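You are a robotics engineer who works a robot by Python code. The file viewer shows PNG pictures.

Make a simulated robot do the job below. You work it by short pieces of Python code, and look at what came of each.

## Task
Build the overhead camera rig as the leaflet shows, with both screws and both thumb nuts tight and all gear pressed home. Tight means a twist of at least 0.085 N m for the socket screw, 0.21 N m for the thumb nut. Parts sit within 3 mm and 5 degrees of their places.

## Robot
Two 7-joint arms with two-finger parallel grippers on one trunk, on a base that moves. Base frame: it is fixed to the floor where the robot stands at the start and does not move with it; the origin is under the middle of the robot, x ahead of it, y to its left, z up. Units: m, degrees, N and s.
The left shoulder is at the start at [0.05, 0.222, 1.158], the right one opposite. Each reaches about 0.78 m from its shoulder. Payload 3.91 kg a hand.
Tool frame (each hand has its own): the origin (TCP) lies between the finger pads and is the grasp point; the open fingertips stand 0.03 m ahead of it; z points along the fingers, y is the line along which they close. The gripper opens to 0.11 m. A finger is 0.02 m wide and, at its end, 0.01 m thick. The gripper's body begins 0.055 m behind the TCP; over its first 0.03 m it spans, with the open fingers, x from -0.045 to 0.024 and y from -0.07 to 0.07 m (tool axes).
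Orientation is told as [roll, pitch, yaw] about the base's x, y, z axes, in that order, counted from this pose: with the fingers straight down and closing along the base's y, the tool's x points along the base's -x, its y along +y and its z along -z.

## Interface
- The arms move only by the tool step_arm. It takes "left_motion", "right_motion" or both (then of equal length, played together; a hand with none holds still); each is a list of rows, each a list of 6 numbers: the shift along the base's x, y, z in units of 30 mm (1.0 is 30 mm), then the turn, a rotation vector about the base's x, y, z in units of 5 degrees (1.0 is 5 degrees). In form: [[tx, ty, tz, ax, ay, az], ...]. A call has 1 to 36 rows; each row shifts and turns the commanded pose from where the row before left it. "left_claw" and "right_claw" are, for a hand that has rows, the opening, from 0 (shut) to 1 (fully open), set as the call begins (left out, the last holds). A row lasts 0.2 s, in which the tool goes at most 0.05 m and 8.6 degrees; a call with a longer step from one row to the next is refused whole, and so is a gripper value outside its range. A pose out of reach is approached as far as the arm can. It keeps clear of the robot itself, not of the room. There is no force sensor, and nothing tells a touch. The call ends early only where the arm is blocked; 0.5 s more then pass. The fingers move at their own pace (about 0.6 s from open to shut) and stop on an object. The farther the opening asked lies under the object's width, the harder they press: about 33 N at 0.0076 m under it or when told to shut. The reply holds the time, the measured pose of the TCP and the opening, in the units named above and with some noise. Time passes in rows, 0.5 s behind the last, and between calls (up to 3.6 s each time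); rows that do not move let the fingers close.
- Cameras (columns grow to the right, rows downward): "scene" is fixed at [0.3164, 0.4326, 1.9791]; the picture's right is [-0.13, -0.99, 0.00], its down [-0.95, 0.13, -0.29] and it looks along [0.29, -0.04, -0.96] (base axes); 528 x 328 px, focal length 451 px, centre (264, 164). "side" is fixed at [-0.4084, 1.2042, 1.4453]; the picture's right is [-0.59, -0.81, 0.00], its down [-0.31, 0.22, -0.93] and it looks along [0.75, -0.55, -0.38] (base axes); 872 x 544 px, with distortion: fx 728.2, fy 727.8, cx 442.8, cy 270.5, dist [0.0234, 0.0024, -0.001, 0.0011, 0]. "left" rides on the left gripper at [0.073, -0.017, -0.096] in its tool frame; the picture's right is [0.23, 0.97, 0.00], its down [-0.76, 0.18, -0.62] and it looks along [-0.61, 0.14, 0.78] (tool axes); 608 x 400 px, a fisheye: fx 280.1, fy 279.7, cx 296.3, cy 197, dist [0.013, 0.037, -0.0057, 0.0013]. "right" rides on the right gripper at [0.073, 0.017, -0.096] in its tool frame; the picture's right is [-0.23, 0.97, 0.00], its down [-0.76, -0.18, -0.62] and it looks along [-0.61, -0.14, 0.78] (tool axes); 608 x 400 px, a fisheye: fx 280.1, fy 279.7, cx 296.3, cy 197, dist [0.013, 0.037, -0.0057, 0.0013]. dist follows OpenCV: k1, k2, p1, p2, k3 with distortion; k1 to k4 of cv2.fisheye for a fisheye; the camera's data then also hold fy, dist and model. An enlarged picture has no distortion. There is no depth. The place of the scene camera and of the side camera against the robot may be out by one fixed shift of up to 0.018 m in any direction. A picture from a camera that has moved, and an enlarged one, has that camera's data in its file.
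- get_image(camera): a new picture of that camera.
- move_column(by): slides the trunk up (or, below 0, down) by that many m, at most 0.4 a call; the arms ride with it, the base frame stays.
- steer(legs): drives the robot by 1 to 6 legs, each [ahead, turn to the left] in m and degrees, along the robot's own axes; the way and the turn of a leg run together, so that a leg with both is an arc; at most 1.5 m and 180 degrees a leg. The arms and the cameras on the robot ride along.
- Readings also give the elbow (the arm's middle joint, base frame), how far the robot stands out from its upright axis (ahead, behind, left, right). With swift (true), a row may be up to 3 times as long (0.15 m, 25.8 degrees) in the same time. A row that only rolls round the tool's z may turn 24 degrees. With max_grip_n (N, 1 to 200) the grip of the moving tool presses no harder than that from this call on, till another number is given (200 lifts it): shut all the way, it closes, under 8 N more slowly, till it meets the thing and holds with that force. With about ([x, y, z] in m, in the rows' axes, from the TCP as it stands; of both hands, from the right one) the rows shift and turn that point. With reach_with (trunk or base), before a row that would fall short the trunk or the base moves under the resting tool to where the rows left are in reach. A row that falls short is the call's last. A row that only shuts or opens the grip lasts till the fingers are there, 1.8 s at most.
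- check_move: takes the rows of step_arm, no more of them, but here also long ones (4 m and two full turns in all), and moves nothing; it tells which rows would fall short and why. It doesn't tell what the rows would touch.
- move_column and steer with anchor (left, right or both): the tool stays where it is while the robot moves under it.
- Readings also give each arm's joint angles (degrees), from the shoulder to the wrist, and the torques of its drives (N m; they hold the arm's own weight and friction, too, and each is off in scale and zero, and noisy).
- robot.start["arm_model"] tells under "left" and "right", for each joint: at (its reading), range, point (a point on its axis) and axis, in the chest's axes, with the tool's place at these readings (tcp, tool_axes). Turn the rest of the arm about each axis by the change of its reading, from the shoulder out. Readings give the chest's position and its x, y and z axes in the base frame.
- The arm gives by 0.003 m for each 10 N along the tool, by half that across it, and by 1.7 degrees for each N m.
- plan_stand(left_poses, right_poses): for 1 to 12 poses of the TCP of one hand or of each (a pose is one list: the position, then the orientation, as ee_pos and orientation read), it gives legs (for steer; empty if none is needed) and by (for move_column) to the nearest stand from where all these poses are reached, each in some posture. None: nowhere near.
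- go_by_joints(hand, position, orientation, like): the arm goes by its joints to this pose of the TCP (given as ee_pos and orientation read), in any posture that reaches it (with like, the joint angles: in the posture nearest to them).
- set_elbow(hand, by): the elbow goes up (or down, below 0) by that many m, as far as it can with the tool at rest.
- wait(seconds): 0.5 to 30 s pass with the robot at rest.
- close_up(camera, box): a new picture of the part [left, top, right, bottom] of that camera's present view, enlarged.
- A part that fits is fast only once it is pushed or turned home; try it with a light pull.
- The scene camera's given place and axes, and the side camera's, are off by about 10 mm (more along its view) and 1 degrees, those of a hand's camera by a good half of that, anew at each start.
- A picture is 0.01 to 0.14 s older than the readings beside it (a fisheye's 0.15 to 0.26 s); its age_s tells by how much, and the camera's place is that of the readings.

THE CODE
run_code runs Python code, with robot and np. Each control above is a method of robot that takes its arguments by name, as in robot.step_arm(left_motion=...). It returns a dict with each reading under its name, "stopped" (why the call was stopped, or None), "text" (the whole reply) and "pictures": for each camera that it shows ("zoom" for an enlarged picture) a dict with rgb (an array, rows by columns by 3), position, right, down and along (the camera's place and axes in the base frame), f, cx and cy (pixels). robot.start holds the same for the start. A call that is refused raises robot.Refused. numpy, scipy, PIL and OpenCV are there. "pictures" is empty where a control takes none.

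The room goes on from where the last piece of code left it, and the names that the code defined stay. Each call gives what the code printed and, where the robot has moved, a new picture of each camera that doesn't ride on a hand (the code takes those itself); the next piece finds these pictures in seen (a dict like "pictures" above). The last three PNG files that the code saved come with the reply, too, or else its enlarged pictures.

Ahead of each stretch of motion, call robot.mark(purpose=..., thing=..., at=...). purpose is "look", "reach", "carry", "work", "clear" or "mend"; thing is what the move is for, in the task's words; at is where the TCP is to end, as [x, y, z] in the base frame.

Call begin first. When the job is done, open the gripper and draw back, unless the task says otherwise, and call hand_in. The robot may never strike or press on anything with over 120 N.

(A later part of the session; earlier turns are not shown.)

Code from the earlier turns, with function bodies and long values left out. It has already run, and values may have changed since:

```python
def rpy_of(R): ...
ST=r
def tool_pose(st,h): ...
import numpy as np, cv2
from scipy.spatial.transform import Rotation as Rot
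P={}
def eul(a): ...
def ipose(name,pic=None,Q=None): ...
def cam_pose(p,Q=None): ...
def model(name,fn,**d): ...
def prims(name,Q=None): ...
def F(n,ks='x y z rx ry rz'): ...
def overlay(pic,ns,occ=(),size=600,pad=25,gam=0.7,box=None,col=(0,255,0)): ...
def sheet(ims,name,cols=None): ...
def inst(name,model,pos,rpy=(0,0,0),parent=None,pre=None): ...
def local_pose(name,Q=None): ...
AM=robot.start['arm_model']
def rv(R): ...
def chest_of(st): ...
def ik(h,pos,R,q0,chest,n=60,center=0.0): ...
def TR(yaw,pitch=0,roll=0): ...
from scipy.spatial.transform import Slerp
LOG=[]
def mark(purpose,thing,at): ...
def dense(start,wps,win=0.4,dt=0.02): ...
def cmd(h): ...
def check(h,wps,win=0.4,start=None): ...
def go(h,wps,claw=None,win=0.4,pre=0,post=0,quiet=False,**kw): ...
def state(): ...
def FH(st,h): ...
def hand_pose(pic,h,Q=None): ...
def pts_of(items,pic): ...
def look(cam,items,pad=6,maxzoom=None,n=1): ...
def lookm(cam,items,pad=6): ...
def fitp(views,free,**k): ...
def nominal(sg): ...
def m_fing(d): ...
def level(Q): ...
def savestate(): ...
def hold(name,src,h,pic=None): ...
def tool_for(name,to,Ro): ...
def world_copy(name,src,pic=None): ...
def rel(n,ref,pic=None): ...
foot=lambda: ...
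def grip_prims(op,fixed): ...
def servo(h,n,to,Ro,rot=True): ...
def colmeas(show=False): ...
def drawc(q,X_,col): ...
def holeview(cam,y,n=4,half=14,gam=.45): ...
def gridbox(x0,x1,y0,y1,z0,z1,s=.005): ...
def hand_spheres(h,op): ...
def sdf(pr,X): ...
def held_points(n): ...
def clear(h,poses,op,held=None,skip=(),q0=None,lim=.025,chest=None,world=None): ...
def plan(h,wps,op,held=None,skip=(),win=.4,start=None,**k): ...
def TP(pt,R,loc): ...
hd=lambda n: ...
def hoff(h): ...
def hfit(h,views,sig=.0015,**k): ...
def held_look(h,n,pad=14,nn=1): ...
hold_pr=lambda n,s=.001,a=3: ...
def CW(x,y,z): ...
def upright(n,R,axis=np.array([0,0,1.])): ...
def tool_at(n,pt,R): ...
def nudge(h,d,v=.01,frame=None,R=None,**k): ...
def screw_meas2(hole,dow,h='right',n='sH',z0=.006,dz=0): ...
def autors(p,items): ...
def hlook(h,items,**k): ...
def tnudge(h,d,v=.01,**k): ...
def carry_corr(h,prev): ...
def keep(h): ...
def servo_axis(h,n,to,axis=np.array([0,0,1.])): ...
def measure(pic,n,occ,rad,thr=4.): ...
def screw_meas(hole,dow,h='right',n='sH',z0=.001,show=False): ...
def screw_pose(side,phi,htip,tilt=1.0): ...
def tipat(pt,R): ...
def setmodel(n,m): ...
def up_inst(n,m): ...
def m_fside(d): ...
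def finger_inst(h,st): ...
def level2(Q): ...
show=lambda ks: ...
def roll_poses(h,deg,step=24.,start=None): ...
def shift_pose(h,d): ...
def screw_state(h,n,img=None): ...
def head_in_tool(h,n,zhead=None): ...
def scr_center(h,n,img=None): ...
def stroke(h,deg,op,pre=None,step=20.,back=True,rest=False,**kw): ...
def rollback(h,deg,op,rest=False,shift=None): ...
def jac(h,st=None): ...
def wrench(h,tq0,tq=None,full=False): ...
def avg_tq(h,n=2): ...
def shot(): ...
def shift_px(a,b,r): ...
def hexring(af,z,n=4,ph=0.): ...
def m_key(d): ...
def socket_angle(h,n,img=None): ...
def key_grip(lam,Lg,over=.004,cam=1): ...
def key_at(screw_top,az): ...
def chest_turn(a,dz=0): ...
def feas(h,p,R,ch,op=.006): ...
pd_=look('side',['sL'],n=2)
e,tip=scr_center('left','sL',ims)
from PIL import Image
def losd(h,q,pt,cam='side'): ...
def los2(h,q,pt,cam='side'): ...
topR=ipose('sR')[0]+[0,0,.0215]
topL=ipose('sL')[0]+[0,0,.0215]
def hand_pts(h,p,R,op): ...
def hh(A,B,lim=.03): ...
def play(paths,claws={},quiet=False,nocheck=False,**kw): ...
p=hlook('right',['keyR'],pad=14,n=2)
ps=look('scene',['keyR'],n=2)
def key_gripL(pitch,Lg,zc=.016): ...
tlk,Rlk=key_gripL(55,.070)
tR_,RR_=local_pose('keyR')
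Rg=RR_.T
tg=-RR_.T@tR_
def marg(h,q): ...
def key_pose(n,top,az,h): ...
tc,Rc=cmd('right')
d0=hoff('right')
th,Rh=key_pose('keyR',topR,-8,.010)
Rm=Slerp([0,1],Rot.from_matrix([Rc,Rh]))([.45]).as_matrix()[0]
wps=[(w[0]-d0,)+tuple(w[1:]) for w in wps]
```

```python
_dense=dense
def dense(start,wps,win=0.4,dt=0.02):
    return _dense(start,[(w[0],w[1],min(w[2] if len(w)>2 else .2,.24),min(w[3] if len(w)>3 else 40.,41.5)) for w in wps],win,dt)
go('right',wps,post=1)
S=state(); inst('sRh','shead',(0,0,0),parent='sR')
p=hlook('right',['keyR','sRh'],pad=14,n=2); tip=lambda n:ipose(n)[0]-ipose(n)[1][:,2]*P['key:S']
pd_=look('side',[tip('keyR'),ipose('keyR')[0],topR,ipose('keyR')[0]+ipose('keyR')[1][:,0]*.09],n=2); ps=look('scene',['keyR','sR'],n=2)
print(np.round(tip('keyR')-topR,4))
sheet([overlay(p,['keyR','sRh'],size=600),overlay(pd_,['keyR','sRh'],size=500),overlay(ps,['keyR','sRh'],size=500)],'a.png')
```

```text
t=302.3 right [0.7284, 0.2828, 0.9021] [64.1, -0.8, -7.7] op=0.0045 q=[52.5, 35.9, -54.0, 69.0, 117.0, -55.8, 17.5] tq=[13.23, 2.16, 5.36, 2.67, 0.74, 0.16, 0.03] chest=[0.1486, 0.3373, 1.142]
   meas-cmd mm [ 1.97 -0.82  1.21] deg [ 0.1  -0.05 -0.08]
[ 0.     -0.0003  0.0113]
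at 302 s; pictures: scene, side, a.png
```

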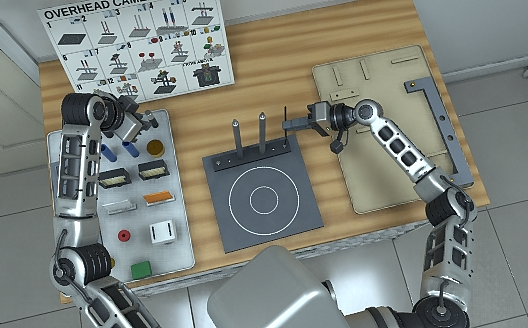

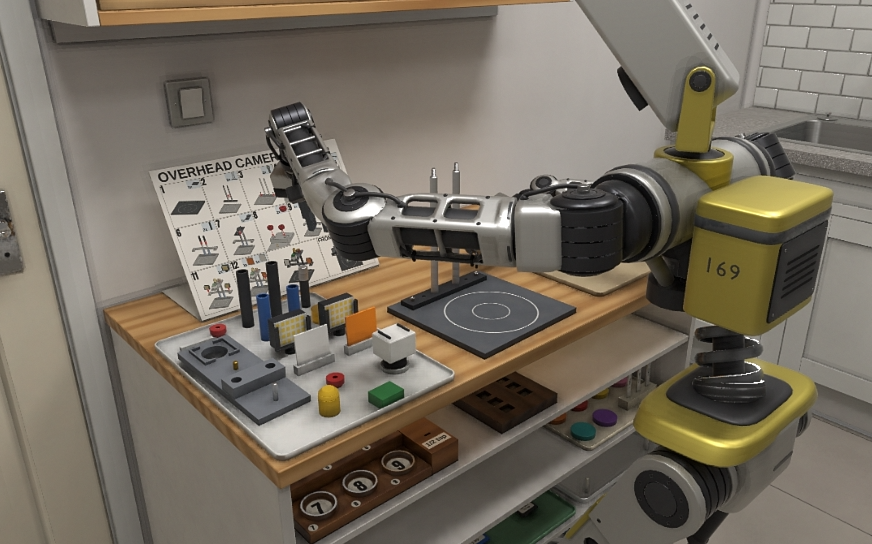

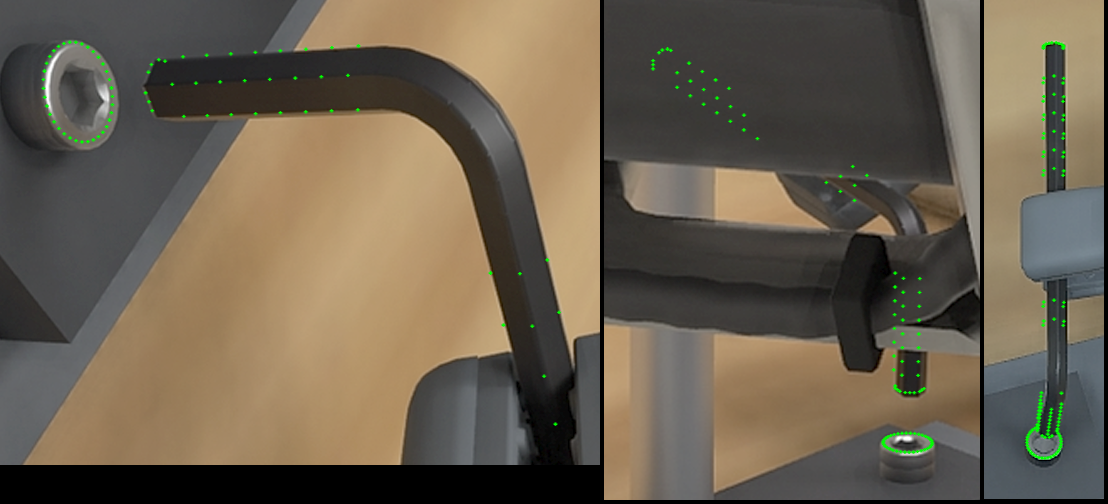

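```python
def m_tip(d):
    a=.0025; c=a/np.cos(np.pi/6); pr=[('cyl',0,0,.00245,0,.03,'')]
    for k in range(6):
        s,t=c*np.cos(k*np.pi/3),c*np.sin(k*np.pi/3); pr+=[('line',(s,t,d.z0),(s,t,d.z1),8)]
    return pr+(hexring(.0049,0,4) if d.ring else [])
model('tip',m_tip,z0=.0003,z1=.008,ring=1)
def pair(pic,a,b,ra=(-6,2,1.2),rb=(-6,2,1.2),sig=.0015):
    """image-plane shifts of two stand-in parts a, b (copies); returns their difference and the view direction"""
    out=[]
    for n,r in((a,ra),(b,rb)):
        t0=np.array([P[n+'.'+k] for k in 'xyz'])
        fitp([(pic,[n])],F(n,'x y z'),rads=r,prior={n+'.'+k:(t0[i],sig) for i,k in enumerate('xyz')},verbose=False,occ=(a,b)); out.append(np.array([P[n+'.'+k] for k in 'xyz']))
    v=out[1]-cam_pose(pic)[0]; return out[0]-out[1],v/np.linalg.norm(v)
def fuse(obs,d0,s0=.003):
    A=np.eye(3)/s0**2; b=d0/s0**2
    for (d,v),s in obs: M=(np.eye(3)-np.outer(v,v))/s**2; A=A+M; b=b+M@d
    d=np.linalg.solve(A,b); return d,[np.round(((dd-d)-v*((dd-d)@v))*1000,2) for (dd,v),s in obs]
def tipmeas(h,key,scr,cams=('own','side'),img=None,z0=.0003,z1=.008,ring=1):
    P['tip:z0']=z0; P['tip:z1']=z1; P['tip:ring']=ring; obs=[]; top=ipose(scr)[0]+[0,0,.0215]
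    for c in cams:
        inst('tp','tip',tip(key),pre=ipose(key)[1]); inst('sh','shead',ipose(scr)[0]); inst('ss','screwS',ipose(scr)[0])
        if c in('own','left','right'): pic=hlook(h if c=='own' else c,['tp','sh'],pad=7,n=2); b='sh'; s=.00008 if c=='own' else .00015
        else: pic=look(c,['tp','sh'],n=3); b='ss' if c=='side' else 'sh'; s=.00015 if c=='side' else .0003
        pic['nogrip']=True
        obs.append((pair(pic,'tp',b),s))
        if img is not None: img.append(overlay(pic,['tp',b],size=420,pad=25,gam=.6))
    d,res=fuse(obs,tip(key)-ipose(scr)[0]); d=d-[0,0,.0215]
    print('tip - socket mm (world)',np.round(d*1000,2),'res',*res); return d
print(prims('sRh'),prims('sR'))
pf=hlook('right',['keyR'],pad=10,n=2)
fitp([(pf,['keyR']),(ps,['keyR'])],F('keyR'),rads=(3,2),prior=hold_pr('keyR',.0005,2))
print('key axes',np.round(Rot.from_matrix(ipose('keyR')[1]).as_euler('xyz',degrees=True),2))
ims=[]; d=tipmeas('right','keyR','sR',('own','side','scene'),ims)
print('socket',socket_angle('right','sR',ims))
sheet(ims,'a.png')
```

```text
[('circ', 0, 0, 0.022, 0.00445), ('cyl', 0, 0, 0.005, 0.016, 0.0215, '')] [('cyl', 0, 0, 0.005, 0.016, 0.0215, 'bs', 6), ('circ', 0, 0, 0.0215, 0.005)]
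keyR.x=36.43(0.13) keyR.y=0.51(0.12) keyR.z=25.26(0.14) keyR.rx=-3.33(0.34) keyR.ry=0.96(0.15) keyR.rz=0.24(0.33)
   right/keyR n=33/39 mad=0.20 scene/keyR n=89/93 mad=0.44
key axes [ 0.91 -0.21 -7.72]
tip - socket mm (world) [-0.34 -0.32 10.9 ] res [0.   0.04 0.03] [-0.15 -0.07 -0.16] [ 0.54 -0.26  0.21]
socket 51.0
at 302 s; pictures: a.png
```

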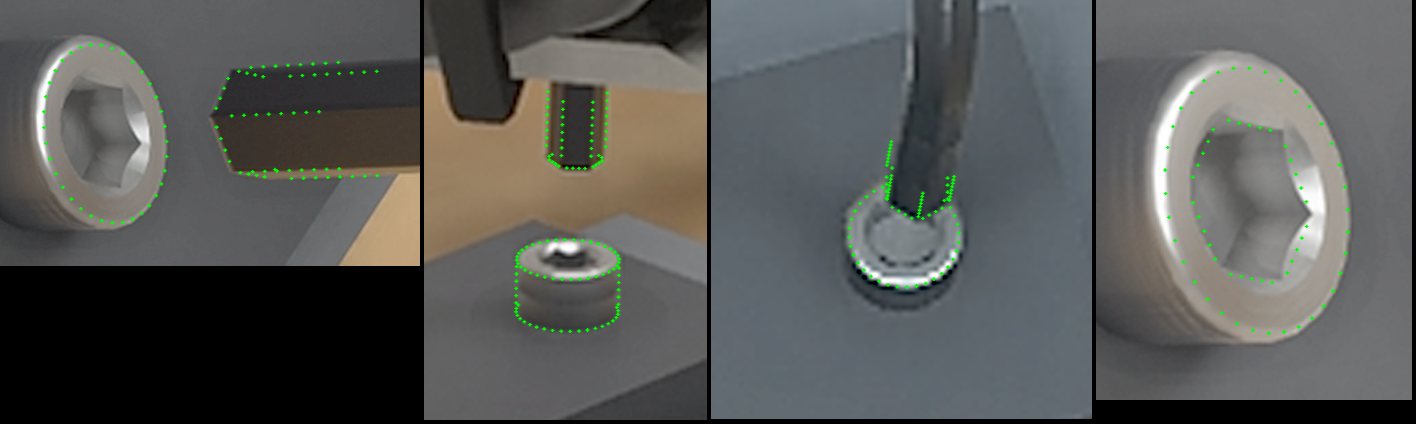

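```python
def about(h,pt,dR,shift=(0,0,0),start=None):
    tc,Rc=start or cmd(h); th,_=hand_pose(None,h); r=th-np.array(pt)
    return tc+(dR@r-r)+np.array(shift),dR@Rc
mark('work','right socket screw with the hex key',key_pose('keyR',topR,-9,-.003)[0])
w=about('right',tip('keyR'),eul((0,0,-1.2)),np.array([0,0,.0020])-d)
go('right',[w+(.02,)],post=1); TQ0=np.array(ST['right_joint torques'])
ims=[]; d=tipmeas('right','keyR','sR',('own','side'),ims)
sheet(ims,'a.png')
```

```text
t=303.6 right [0.7287, 0.2834, 0.8933] [64.2, -0.7, -8.4] op=0.0045 q=[51.6, 35.6, -53.9, 68.7, 116.7, -54.7, 17.1] tq=[12.79, 3.19, 5.08, 2.93, 0.7, 0.27, 0.04] chest=[0.1486, 0.3373, 1.142]
   meas-cmd mm [2.53 0.14 1.31] deg [0.22 0.03 0.42]
tip - socket mm (world) [0.9  0.02 2.23] res [-0. -0. -0.] [0.01 0.01 0.  ]
at 304 s; pictures: scene, side, a.png
```

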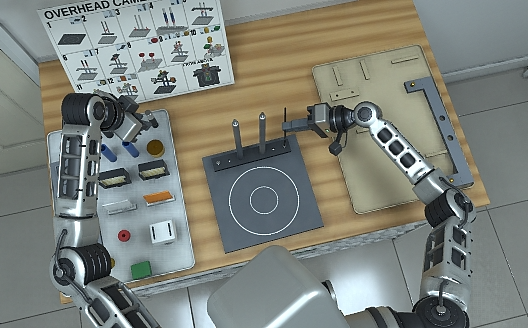

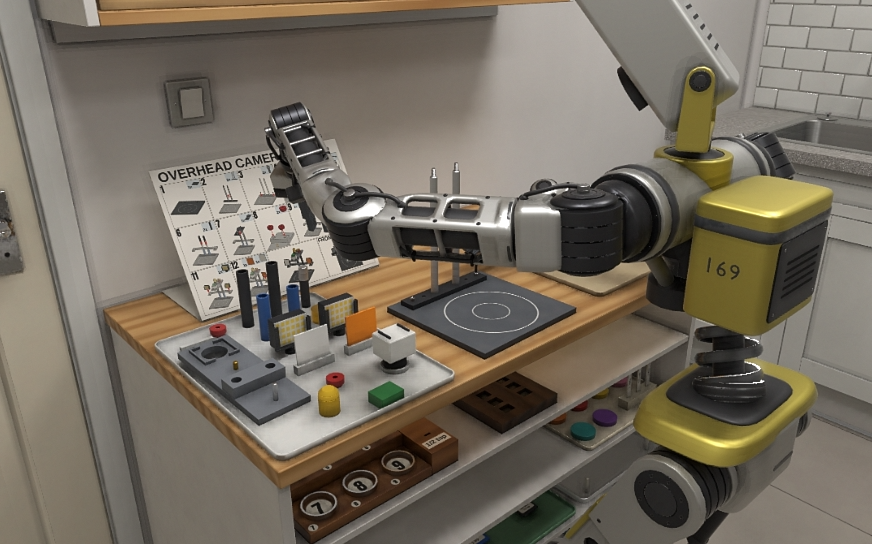

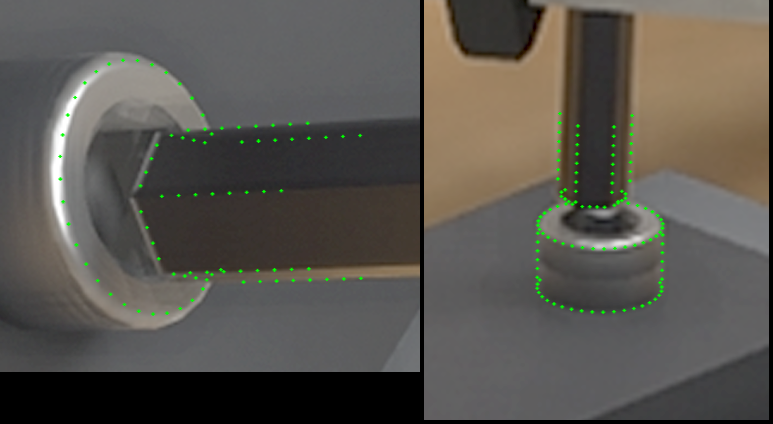

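```python
tc,Rc=cmd('right')
go('right',[(tc+np.array([-.0009,0,-.0007]),Rc,.005),(tc+np.array([-.0009,0,-.0019]),Rc,.005)],post=1)
ims=[]; d=tipmeas('right','keyR','sR',('own','side'),ims)
sheet(ims,'a.png')
```

```text
t=304.9 right [0.728, 0.2843, 0.8908] [64.2, -0.7, -8.4] op=0.0045 q=[51.2, 35.7, -53.8, 68.9, 116.6, -54.5, 16.9] tq=[12.87, 3.08, 5.04, 2.84, 0.78, 0.17, -0.01] chest=[0.1486, 0.3373, 1.142]
   meas-cmd mm [2.73 1.04 0.71] deg [0.22 0.03 0.42]
tip - socket mm (world) [-0.88  0.8   0.43] res [0.04 0.03 0.04] [-0.15 -0.09 -0.14]
at 305 s; pictures: scene, side, a.png
```

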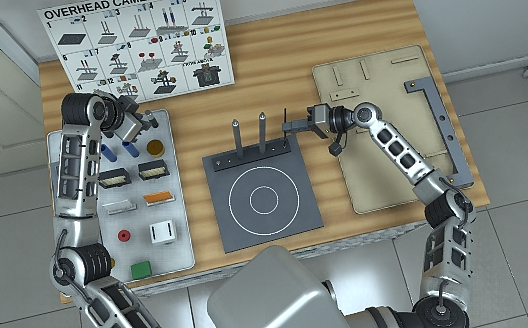

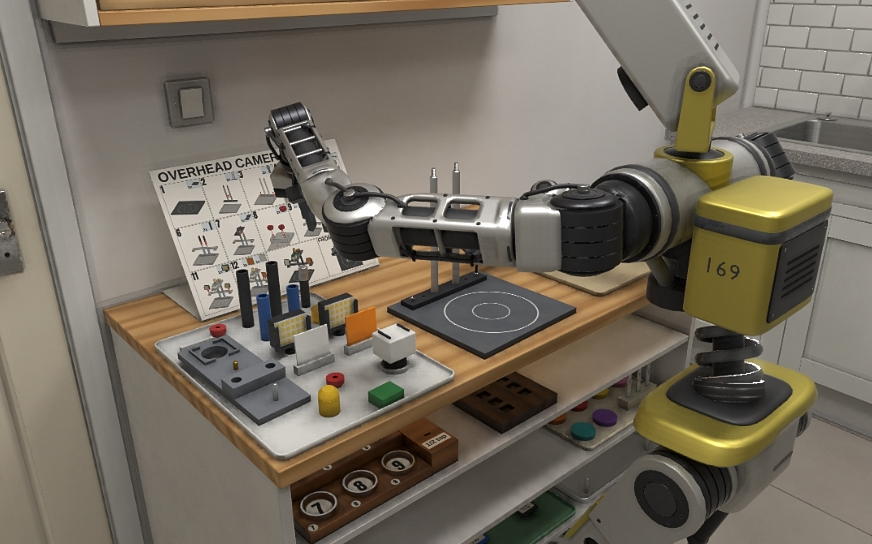

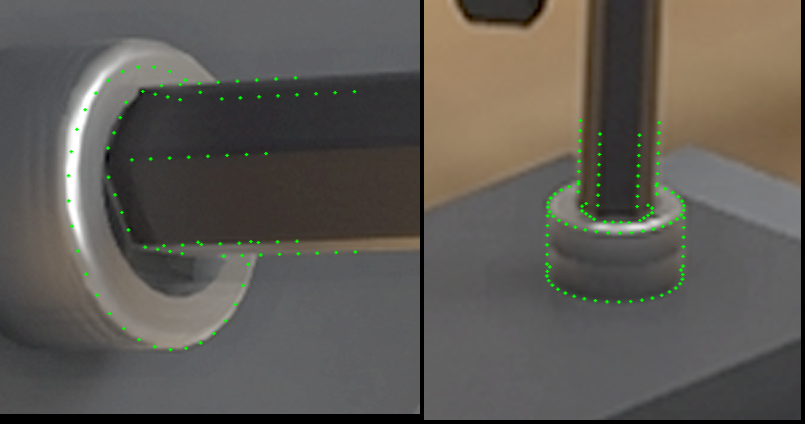

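```python
def tipmeas2(h,key,scr,img=None,cams=('own','side')):
    """key in the socket: sides of the shaft only, height from the upper part of the key"""
    return tipmeas(h,key,scr,cams,img,z0=.006,z1=.014,ring=0)
def keyz(h,key,scr,img=None):
    """height of the tip against the head from the whole key and the head in the hand camera"""
    inst('kk','key',ipose(key)[0],pre=ipose(key)[1]); inst('sh','shead',ipose(scr)[0]); pic=hlook(h,['kk','sh'],pad=8,n=2)
    t0={k:P[k] for k in F('kk')}
    fitp([(pic,['kk'])],F('kk'),rads=(4,2,1.5),prior=hold_pr('kk',.0005,1.5),verbose=False)
    a=ipose('kk')[0]; fitp([(pic,['sh'])],F('sh','x y z'),rads=(-6,2,1.2),prior=hold_pr('sh',.0015),verbose=False,occ=('kk',))
    if img is not None: img.append(overlay(pic,['kk','sh'],size=600,pad=20,gam=.6))
    print('key slip in hand mm',np.round((a-ipose(key)[0])*1000,2),'deg',np.round(np.degrees(rv(ipose('kk')[1]@ipose(key)[1].T)),2))
    v=ipose('sh')[0]-cam_pose(pic)[0]; v/=np.linalg.norm(v); dd=tip('kk')-ipose('sh')[0]-[0,0,.022]
    # assume the tip lies on the screw's axis
    z=np.array([0,0,1.]); zp=z-v*(z@v); return (dd@zp)/(zp@zp)*1000
tc,Rc=cmd('right')
go('right',[(tc+np.array([.0005,-.0004,-.0002]),Rc,.003),(tc+np.array([.0005,-.0004,-.0018]),Rc,.005)],post=1)
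ims=[]; d=tipmeas2('right','keyR','sR',ims); print('depth',keyz('right','keyR','sR',ims)); print(wrench('right',TQ0))
sheet(ims,'a.png')
```

```text
t=306.2 right [0.727, 0.2829, 0.8901] [64.3, -0.8, -8.5] op=0.0045 q=[51.0, 35.6, -53.6, 68.7, 116.8, -54.5, 16.7] tq=[11.12, 2.21, 3.65, 2.74, 0.41, -0.24, -0.06] chest=[0.1485, 0.3373, 1.1421]
   meas-cmd mm [1.23 0.04 1.81] deg [ 0.3  -0.08  0.33]
tip - socket mm (world) [-0.86  0.23  0.67] res [0.   0.   0.01] [-0.02 -0.01 -0.02]
key slip in hand mm [-0.07  0.02  0.01] deg [-1.22  0.77  1.02]
depth -1.377509385672085
[-1.6374  1.1881 -2.9892]
at 306 s; pictures: scene, side, a.png
```

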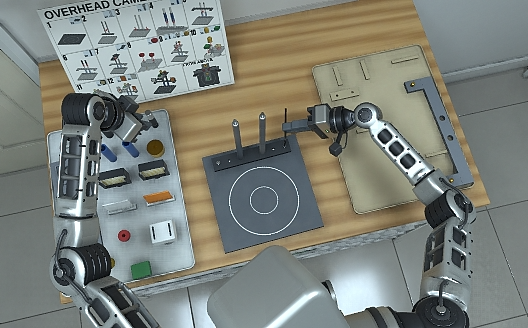

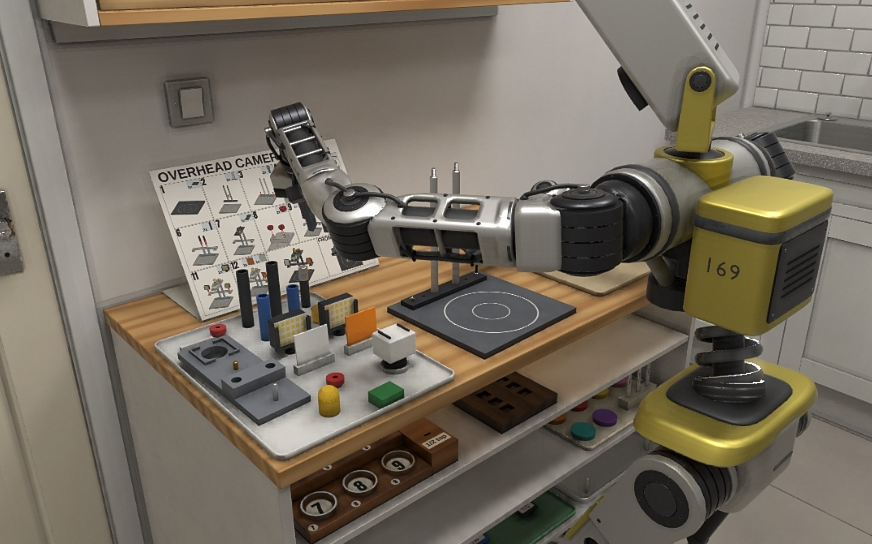

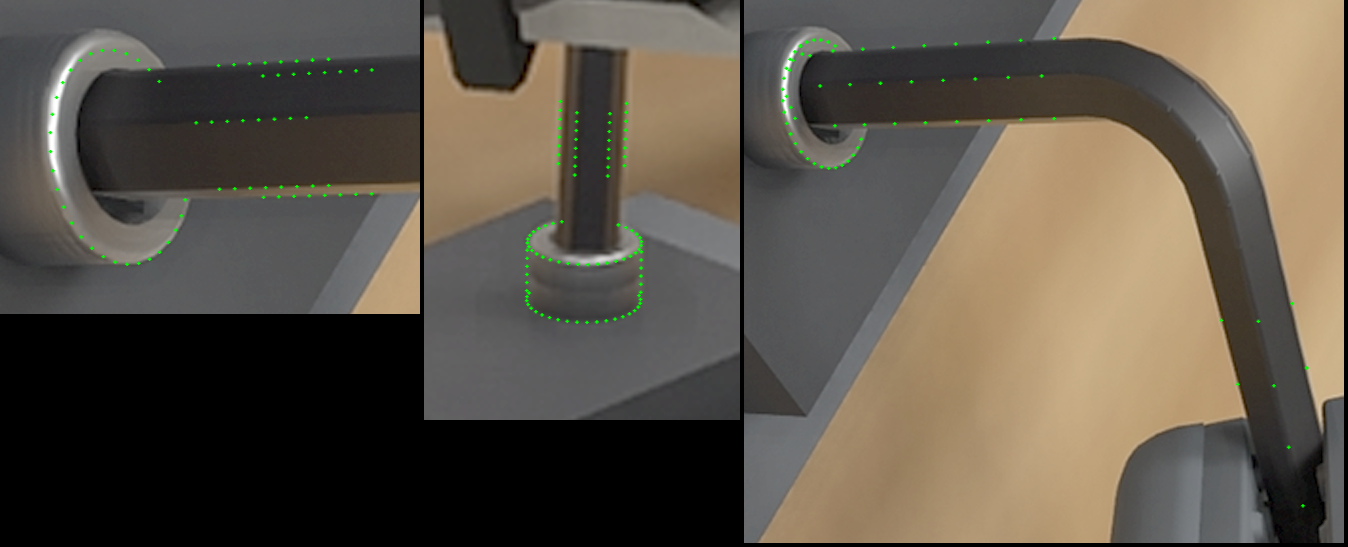

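```python
tc,Rc=cmd('right')
go('right',[(tc+np.array([.0013,-.0003,.0002]),Rc,.003)],post=1)
ims=[]; d=tipmeas2('right','keyR','sR',ims); print('depth',keyz('right','keyR','sR',ims)); print(wrench('right',TQ0))
sheet(ims,'a.png')
```

```text
t=307.5 right [0.7284, 0.2834, 0.8893] [64.1, -0.7, -8.3] op=0.0045 q=[51.3, 35.3, -53.7, 68.0, 116.7, -55.0, 16.4] tq=[14.5, 2.4, 5.92, 2.59, 0.94, 0.6, 0.01] chest=[0.1485, 0.3372, 1.142]
   meas-cmd mm [1.33 0.84 0.81] deg [0.12 0.05 0.52]
tip - socket mm (world) [-0.26 -0.58 -1.06] res [-0.09 -0.05 -0.09] [0.32 0.19 0.31]
key slip in hand mm [0.12 0.16 0.03] deg [ 1.01 -0.37 -0.48]
depth -2.015439707573789
[1.8092 0.9237 1.5434]
at 308 s; pictures: scene, side, a.png
```

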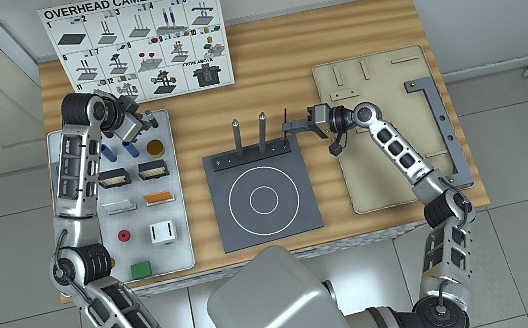

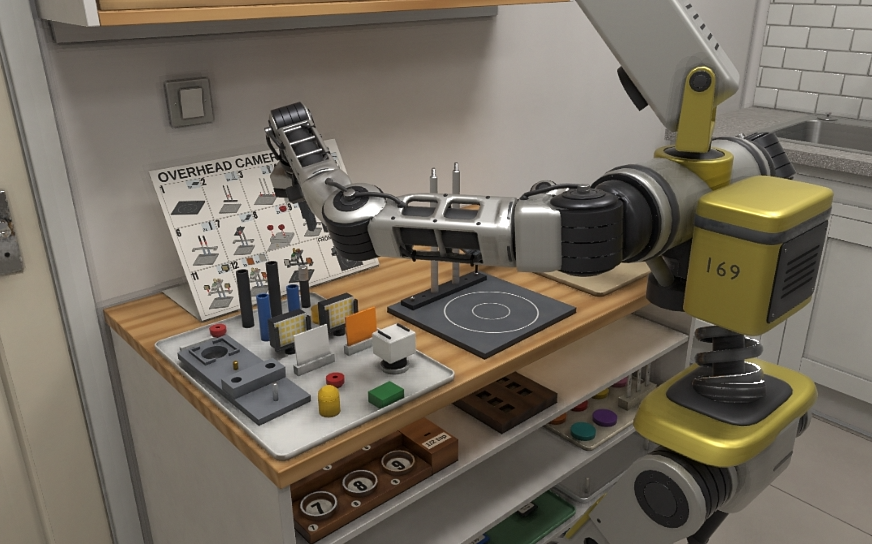

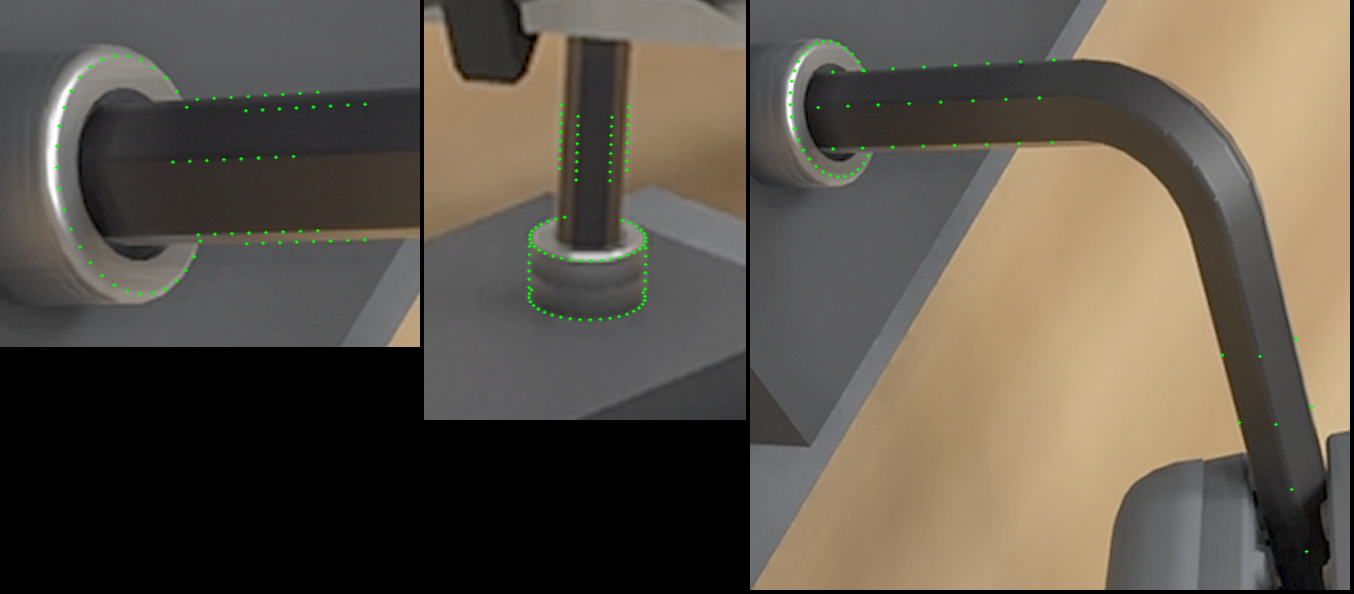

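```python
tc,Rc=cmd('right')
go('right',[(tc+np.array([0,0,-.0022]),Rc,.005)],post=1)
ims=[]; d=tipmeas2('right','keyR','sR',ims); print('depth',keyz('right','keyR','sR',ims)); print(wrench('right',TQ0))
sheet(ims,'a.png')
```

```text
t=308.8 right [0.7274, 0.2824, 0.8885] [64.1, -0.5, -8.4] op=0.0045 q=[51.0, 35.2, -53.5, 67.6, 116.9, -55.1, 16.0] tq=[12.83, 2.79, 4.64, 2.01, 0.31, 0.44, -0.13] chest=[0.1483, 0.3373, 1.1421]
   meas-cmd mm [ 0.33 -0.16  2.21] deg [0.15 0.24 0.42]
tip - socket mm (world) [-0.54 -0.23 -1.8 ] res [-0.05 -0.03 -0.05] [0.18 0.11 0.17]
key slip in hand mm [0.23 0.24 0.13] deg [ 2.18 -0.67 -0.82]
depth -1.557959081239844
[ 1.9879  0.7813 -2.2028]
at 309 s; pictures: scene, side, a.png
```

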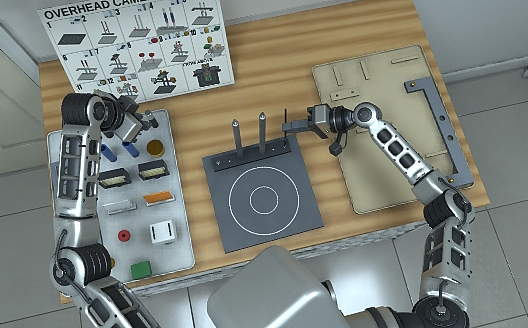

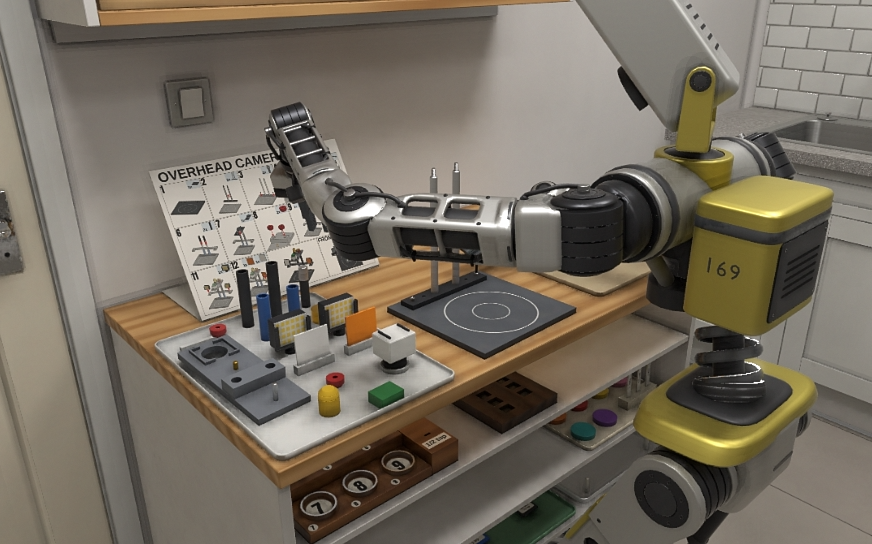

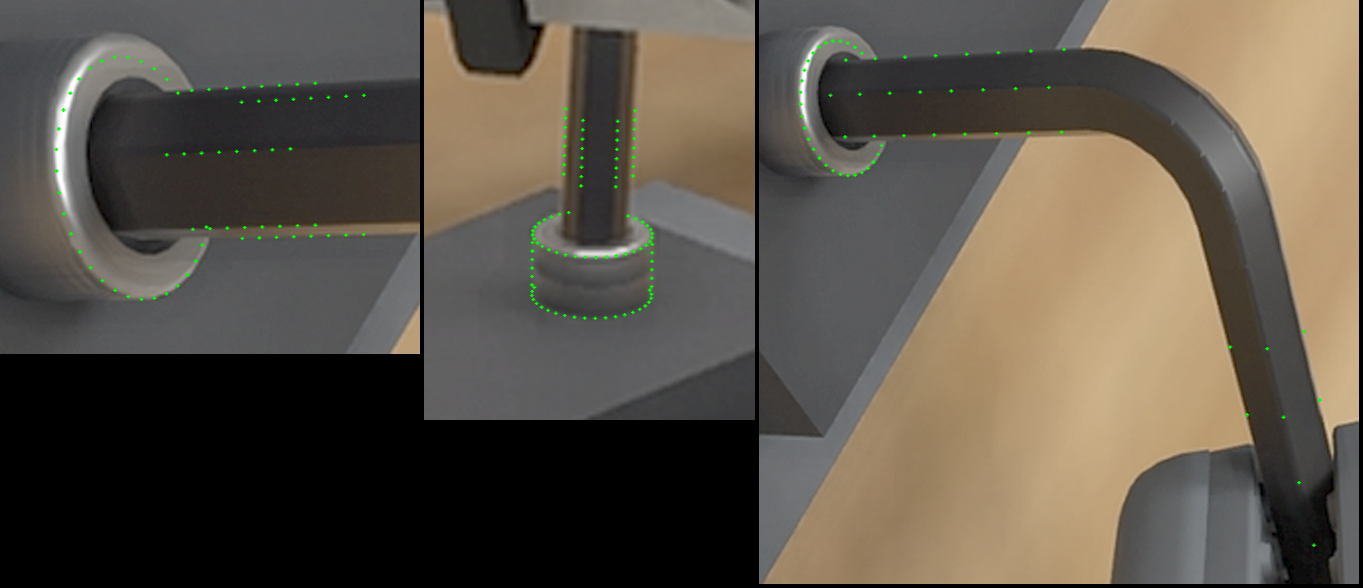

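```python
pl_=hlook('left',['keyR','sR'],pad=6,n=3); pd_=look('side',['keyR','sR'],n=3); ps=look('scene',['keyR','sR'],n=3); p=hlook('right',['keyR','sRh'],pad=8,n=2)
sheet([overlay(pl_,['keyR','sRh'],size=650,gam=.6),overlay(pd_,['keyR','sRh'],size=650,gam=.6),overlay(ps,['keyR','sRh'],size=650)],'a.png')
```

```text
at 309 s; pictures: a.png
```

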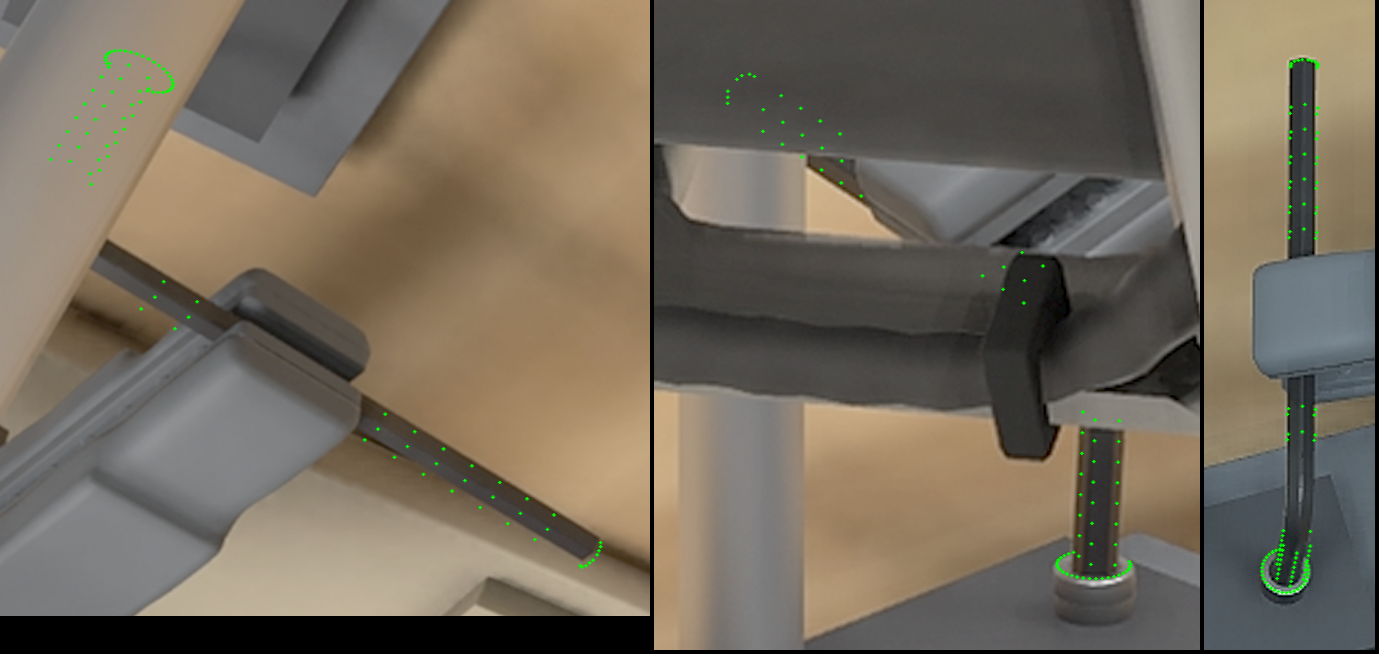

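```python
def keyfit(h,key,scr,img=None):
    S=state(); inst('kk','key',ipose(key)[0],pre=ipose(key)[1]); inst('sh','shead',ipose(scr)[0]); inst('ss','screwS',ipose(scr)[0])
    P['tip:z0']=.006; P['tip:z1']=.016; P['tip:ring']=0; inst('tp','tip',(0,0,-P['key:S']),parent='kk')
    p=hlook(h,['kk','sh'],pad=8,n=2); ps=look('scene',['kk','sh'],n=3); pd_=look('side',['tp','ss'],n=3); pd_['nogrip']=True
    pr=hold_pr('kk',.0015,3); pr.update({k:(0,.0015) for k in FH(S,h)[:3]})
    fitp([(p,['kk','sh'])],FH(S,h)[:3]+F('kk'),rads=(-6,),prior=pr,verbose=False)
    fitp([(p,['kk','sh']),(ps,['kk']),(pd_,['tp'])],FH(S,h)+F('kk'),rads=(3,2,1.5),prior=pr,verbose=False,occ=('sh',))
    t,R=ipose('kk'); th,Rh=hand_pose(None,h); e=Rot.from_matrix(R).as_euler('xyz',degrees=True)
    print('tip-top mm',np.round((tip('kk')-ipose(scr)[0]-[0,0,.022])*1000,2),'key rpy',np.round(e,1),'in hand',np.round((t-th)@Rh*1000,2),'slip deg (key axes)',np.round(np.degrees(rv((Rh@local_pose(key)[1]).T@R)),1),'hand-cmd',np.round(hoff(h)*1000,2))
    if img is not None: img+=[overlay(p,['kk','sh'],size=600,pad=20,gam=.6),overlay(ps,['kk','sh'],size=560),overlay(pd_,['tp','ss'],size=400)]
    return e
ims=[]; keyfit('right','keyR','sR',ims); sheet(ims,'a.png')
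```

```text
tip-top mm [ 0.03 -0.08 -3.09] key rpy [ 2.  -0.1 -8.4] in hand [36.25  0.51 25.78] slip deg (key axes) [ 1.  -0.1  0. ] hand-cmd [ 0.74 -0.18  1.04]
at 309 s; pictures: a.png
```

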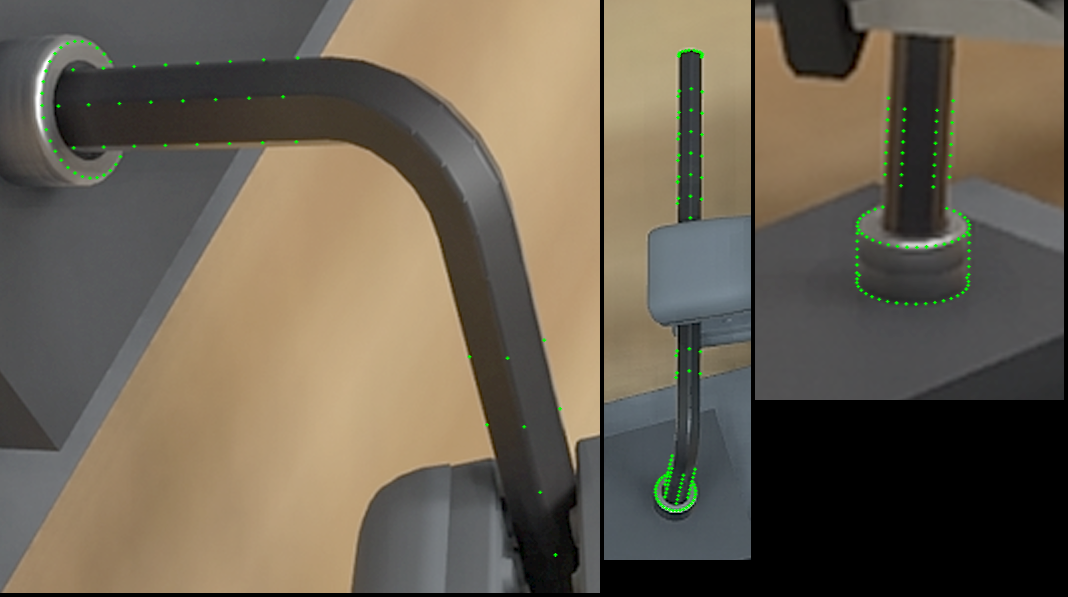

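```python
def mz(h,tq0,pt,tq=None):
    w=wrench(h,tq0,tq,full=True); t,_=tool_pose(ST,h); return np.round(w[:3],1),np.round(w[3:]+np.cross(t-np.array(pt),w[:3]),3)
def turn(h,pt,deg,om=12.,post=1,shift=(0,0,0)):
    n=max(1,int(np.ceil(abs(deg)/(om*.2)))); st=cmd(h)
    poses=[about(h,pt,eul((0,0,deg*(i+1)/n)),np.array(shift)*(i+1)/n,st) for i in range(n)]
    play({h:poses+poses[-1:]*post})
TQ1=np.array(ST['right_joint torques'])
turn('right',topR,-14,15)
ims=[]; keyfit('right','keyR','sR',ims); print(mz('right',TQ1,topR),mz('right',TQ0,topR)); sheet(ims,'a.png')
```

```text
t=310.1 right [0.7208, 0.2767, 0.8872] [64.5, -0.7, -22.5] op=0.0045 q=[46.8, 42.6, -56.5, 83.3, 107.2, -35.8, 34.6] tq=[10.08, 3.77, 4.48, 1.72, 0.17, 0.15, -0.08] chest=[0.1483, 0.3373, 1.142]
   meas-cmd mm [1.86 1.03 0.91] deg [ 0.49 -0.14  0.33]
tip-top mm [ 1.76  1.56 -3.89] key rpy [  3.9  -1.1 -21.6] in hand [36.49  0.28 24.58] slip deg (key axes) [ 2.6 -1.   1. ] hand-cmd [ 2.14  1.58 -0.16]
(array([-5.5, -3.2, -1.8]), array([ 0.478, -0.553, -0.872])) (array([-0.4, -1.1, -4.4]), array([ 0.356, -0.232, -0.258]))
at 310 s; pictures: scene, side, a.png
```

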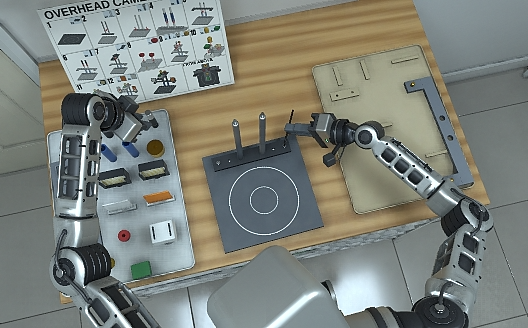

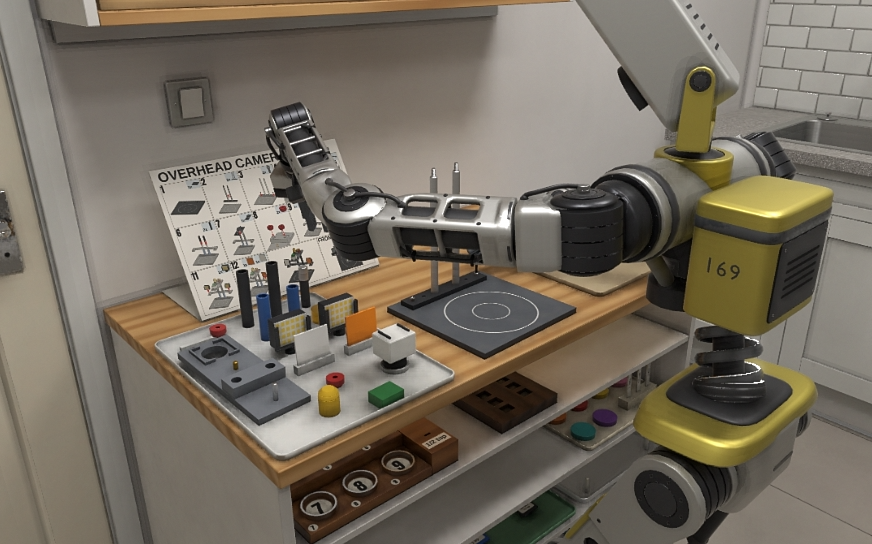

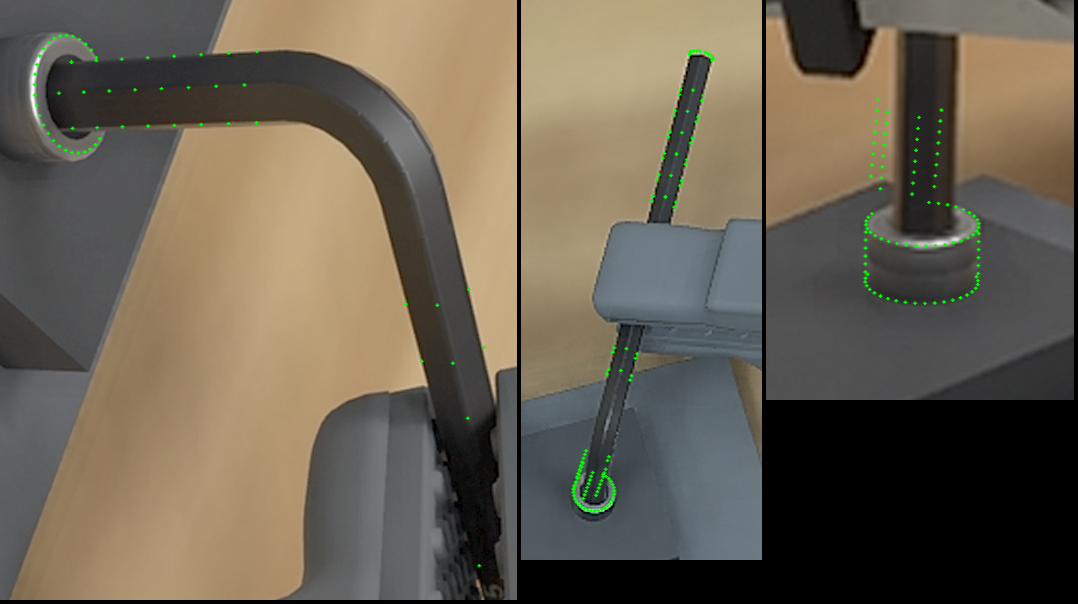

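```python
def keyfit(h,key,scr,img=None,tie=True,fixed=('scene','side')):
    S=state(); 
    if tie:
        for k in FH(S,h): P[k]=0.
        dd=ipose(scr)[0]-tip(key); P[FH(S,h)[0]]=dd[0]; P[FH(S,h)[1]]=dd[1]
    inst('kk','key',ipose(key)[0],pre=ipose(key)[1]); inst('sh','shead',ipose(scr)[0]); inst('ss','screwS',ipose(scr)[0])
    P['tip:z0']=.006; P['tip:z1']=.016; P['tip:ring']=0; inst('tp','tip',(0,0,-P['key:S']),parent='kk')
    p=hlook(h,['kk','sh'],pad=8,n=2); ps=look('scene',['kk','sh'],n=3); pd_=look('side',['tp','ss'],n=3); pd_['nogrip']=True
    pr=hold_pr('kk',.0015,3); pr.update({k:(0,.0015) for k in FH(S,h)[:3]}); c=ipose(scr)[0]
    def ex(Q): t,R=ipose('kk',None,Q); return ((t-R[:,2]*(P['key:S']-.0015))-c)[:2]/.00005*tie
    fitp([(p,['kk','sh'])],FH(S,h)[:3]+F('kk'),rads=(-6,2),prior=pr,verbose=False,extra=ex)
    fitp([(p,['kk','sh'])]+[(ps,['kk'])]*('scene' in fixed)+[(pd_,['tp'])]*('side' in fixed),FH(S,h)+F('kk'),rads=(3,2,1.5),prior=pr,verbose=False,occ=('sh',),extra=ex)
    t,R=ipose('kk'); th,Rh=hand_pose(None,h); e=Rot.from_matrix(R).as_euler('xyz',degrees=True)
    print('tip-top mm',np.round((tip('kk')-ipose(scr)[0]-[0,0,.022])*1000,2),'key rpy',np.round(e,1),'in hand',np.round((t-th)@Rh*1000,2),'slip deg (key axes)',np.round(np.degrees(rv((Rh@local_pose(key)[1]).T@R)),1),'hand-cmd',np.round(hoff(h)*1000,2))
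    if img is not None: img+=[overlay(p,['kk','sh'],size=600,pad=20,gam=.6),overlay(ps,['kk','sh'],size=560),overlay(pd_,['tp','ss'],size=400)]
    return e
ims=[]; keyfit('right','keyR','sR',ims); sheet(ims,'a.png')
def gfeat(h,q):
    """regressor of gravity torques: for each link a mass at a fixed point and three first moments"""
    m=AM[h]; R=np.eye(3); t=np.zeros(3); pts=[];axs=[];Rs=[]
    for i in range(7):
        a=np.array(m['axis'][i],float); a/=np.linalg.norm(a); p=np.array(m['point'][i],float); pts.append(R@p+t); axs.append(R@a)
        Ri=cv2.Rodrigues(a*np.radians(q[i]-m['at'][i]))[0]; t=R@(p-Ri@p)+t; R=R@Ri; Rs.append(R)
    g=np.array([0,0,9.81]); Y=np.zeros((7,28))
    for i in range(7):
        for j in range(i+1):
            Y[j,4*i]=axs[j]@np.cross(pts[i]-pts[j],g)
            for k in range(3): Y[j,4*i+1+k]=.1*axs[j]@np.cross(Rs[i][:,k],g)
    return Y
for h in('left','right'):
    Qs=np.array([l[h+'_joint angles'] for l in LOG]); Ts=np.array([l[h+'_joint torques'] for l in LOG]); Y=np.array([gfeat(h,q) for q in Qs])
    A=np.concatenate([np.c_[y,np.eye(7)] for y in Y]); b=Ts.ravel(); sg=np.tile([.7,.7,.5,.4,.15,.15,.05],len(Y)); w=np.ones(len(b))
    for it in range(10):
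        x=np.linalg.solve((A*(w/sg**2)[:,None]).T@A+np.diag([1/9.]*28+[1/.5**2]*7),(A*(w/sg**2)[:,None]).T@b); r=b-A@x; w=1/(1+(r/sg/2)**2)
    globals()['GM'+h]=x; r=r.reshape(-1,7); print(h,'mad',np.round(np.median(np.abs(r),0),3),'off',np.round(x[28:],2))
    if h=='right': print(np.round(r[-12:],2))
def ext(h,st=None):
    st=st or ST; x=globals()['GM'+h]; return np.array(st[h+'_joint torques'])-gfeat(h,st[h+'_joint angles'])@x[:28]-x[28:]
J=jac('right'); Mz=np.array([0,0,0,0,0,-.1]); print('0.1 Nm CW couple ->',np.round(J.T@Mz,3))
```

```text
tip-top mm [ 0.01  0.02 -3.43] key rpy [  0.6  -0.  -21.5] in hand [36.44  0.46 24.89] slip deg (key axes) [-0.7  0.1  1.1] hand-cmd [1.48 1.28 0.36]
left mad [0.135 0.204 0.069 0.087 0.027 0.017 0.014] off [-0.   -0.61  0.17 -0.27  0.22 -0.06 -0.05]
right mad [0.291 0.373 0.138 0.153 0.057 0.058 0.029] off [-0.08  0.23  0.08 -0.16  0.02 -0.09 -0.01]
[[-0.85 -1.05 -0.3   0.05  0.12  0.16 -0.02]
 [-0.45  0.6   0.4   0.1   0.15 -0.06 -0.03]
 [-0.71 -0.26 -0.27  0.23  0.06  0.08  0.05]
 [-1.07  0.53 -0.38  0.04  0.05 -0.17  0.  ]
 [ 0.49 -0.46  0.06  0.22 -0.   -0.01  0.02]
 [ 0.42 -0.5   0.25 -0.1   0.06 -0.03  0.03]
 [ 0.05  0.51  0.01  0.12  0.03  0.08  0.04]
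 [ 0.18  0.37 -0.03  0.01  0.11 -0.02 -0.01]
 [-1.56 -0.51 -1.4  -0.1  -0.26 -0.42 -0.06]
 [ 1.76 -0.29  0.9  -0.25  0.27  0.42  0.01]
 [ 0.11  0.08 -0.36 -0.84 -0.37  0.27 -0.13]
 [-1.41  0.41 -1.12 -1.02 -0.24 -0.26 -0.08]]
0.1 Nm CW couple -> [ 0.     0.073  0.05  -0.086  0.004  0.074  0.043]
at 310 s; pictures: a.png
```

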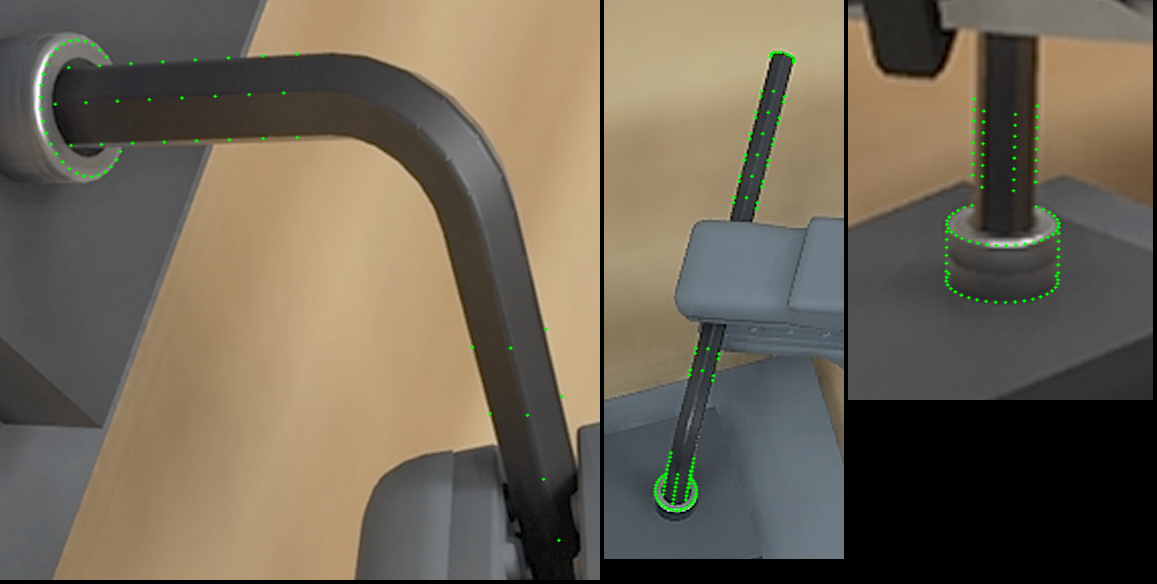

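```python
turn('right',topR,-8,12)
ims=[]; keyfit('right','keyR','sR',ims); print(np.round(ext('right'),2),mz('right',np.zeros(7),topR,ext('right'))); sheet(ims,'a.png')
```

```text
t=311.2 right [0.7142, 0.2742, 0.8881] [64.4, -0.8, -30.9] op=0.0045 q=[48.6, 47.0, -63.8, 91.0, 94.0, -23.9, 54.4] tq=[9.93, 4.14, 4.94, 1.77, 0.25, -0.1, -0.06] chest=[0.1486, 0.3375, 1.1425]
   meas-cmd mm [0.38 1.64 1.81] deg [ 0.33 -0.24 -0.07]
tip-top mm [ 0.01  0.03 -3.07] key rpy [  0.8   1.2 -27.3] in hand [35.97  0.31 24.99] slip deg (key axes) [-0.4  1.5  3.6] hand-cmd [1.37 0.98 1.  ]
[-1.08  0.71 -0.95 -0.68  0.05 -0.71 -0.06] (array([ 1.3, -2.5, -2.1]), array([0.435, 0.428, 1.004]))
at 311 s; pictures: scene, side, a.png
```

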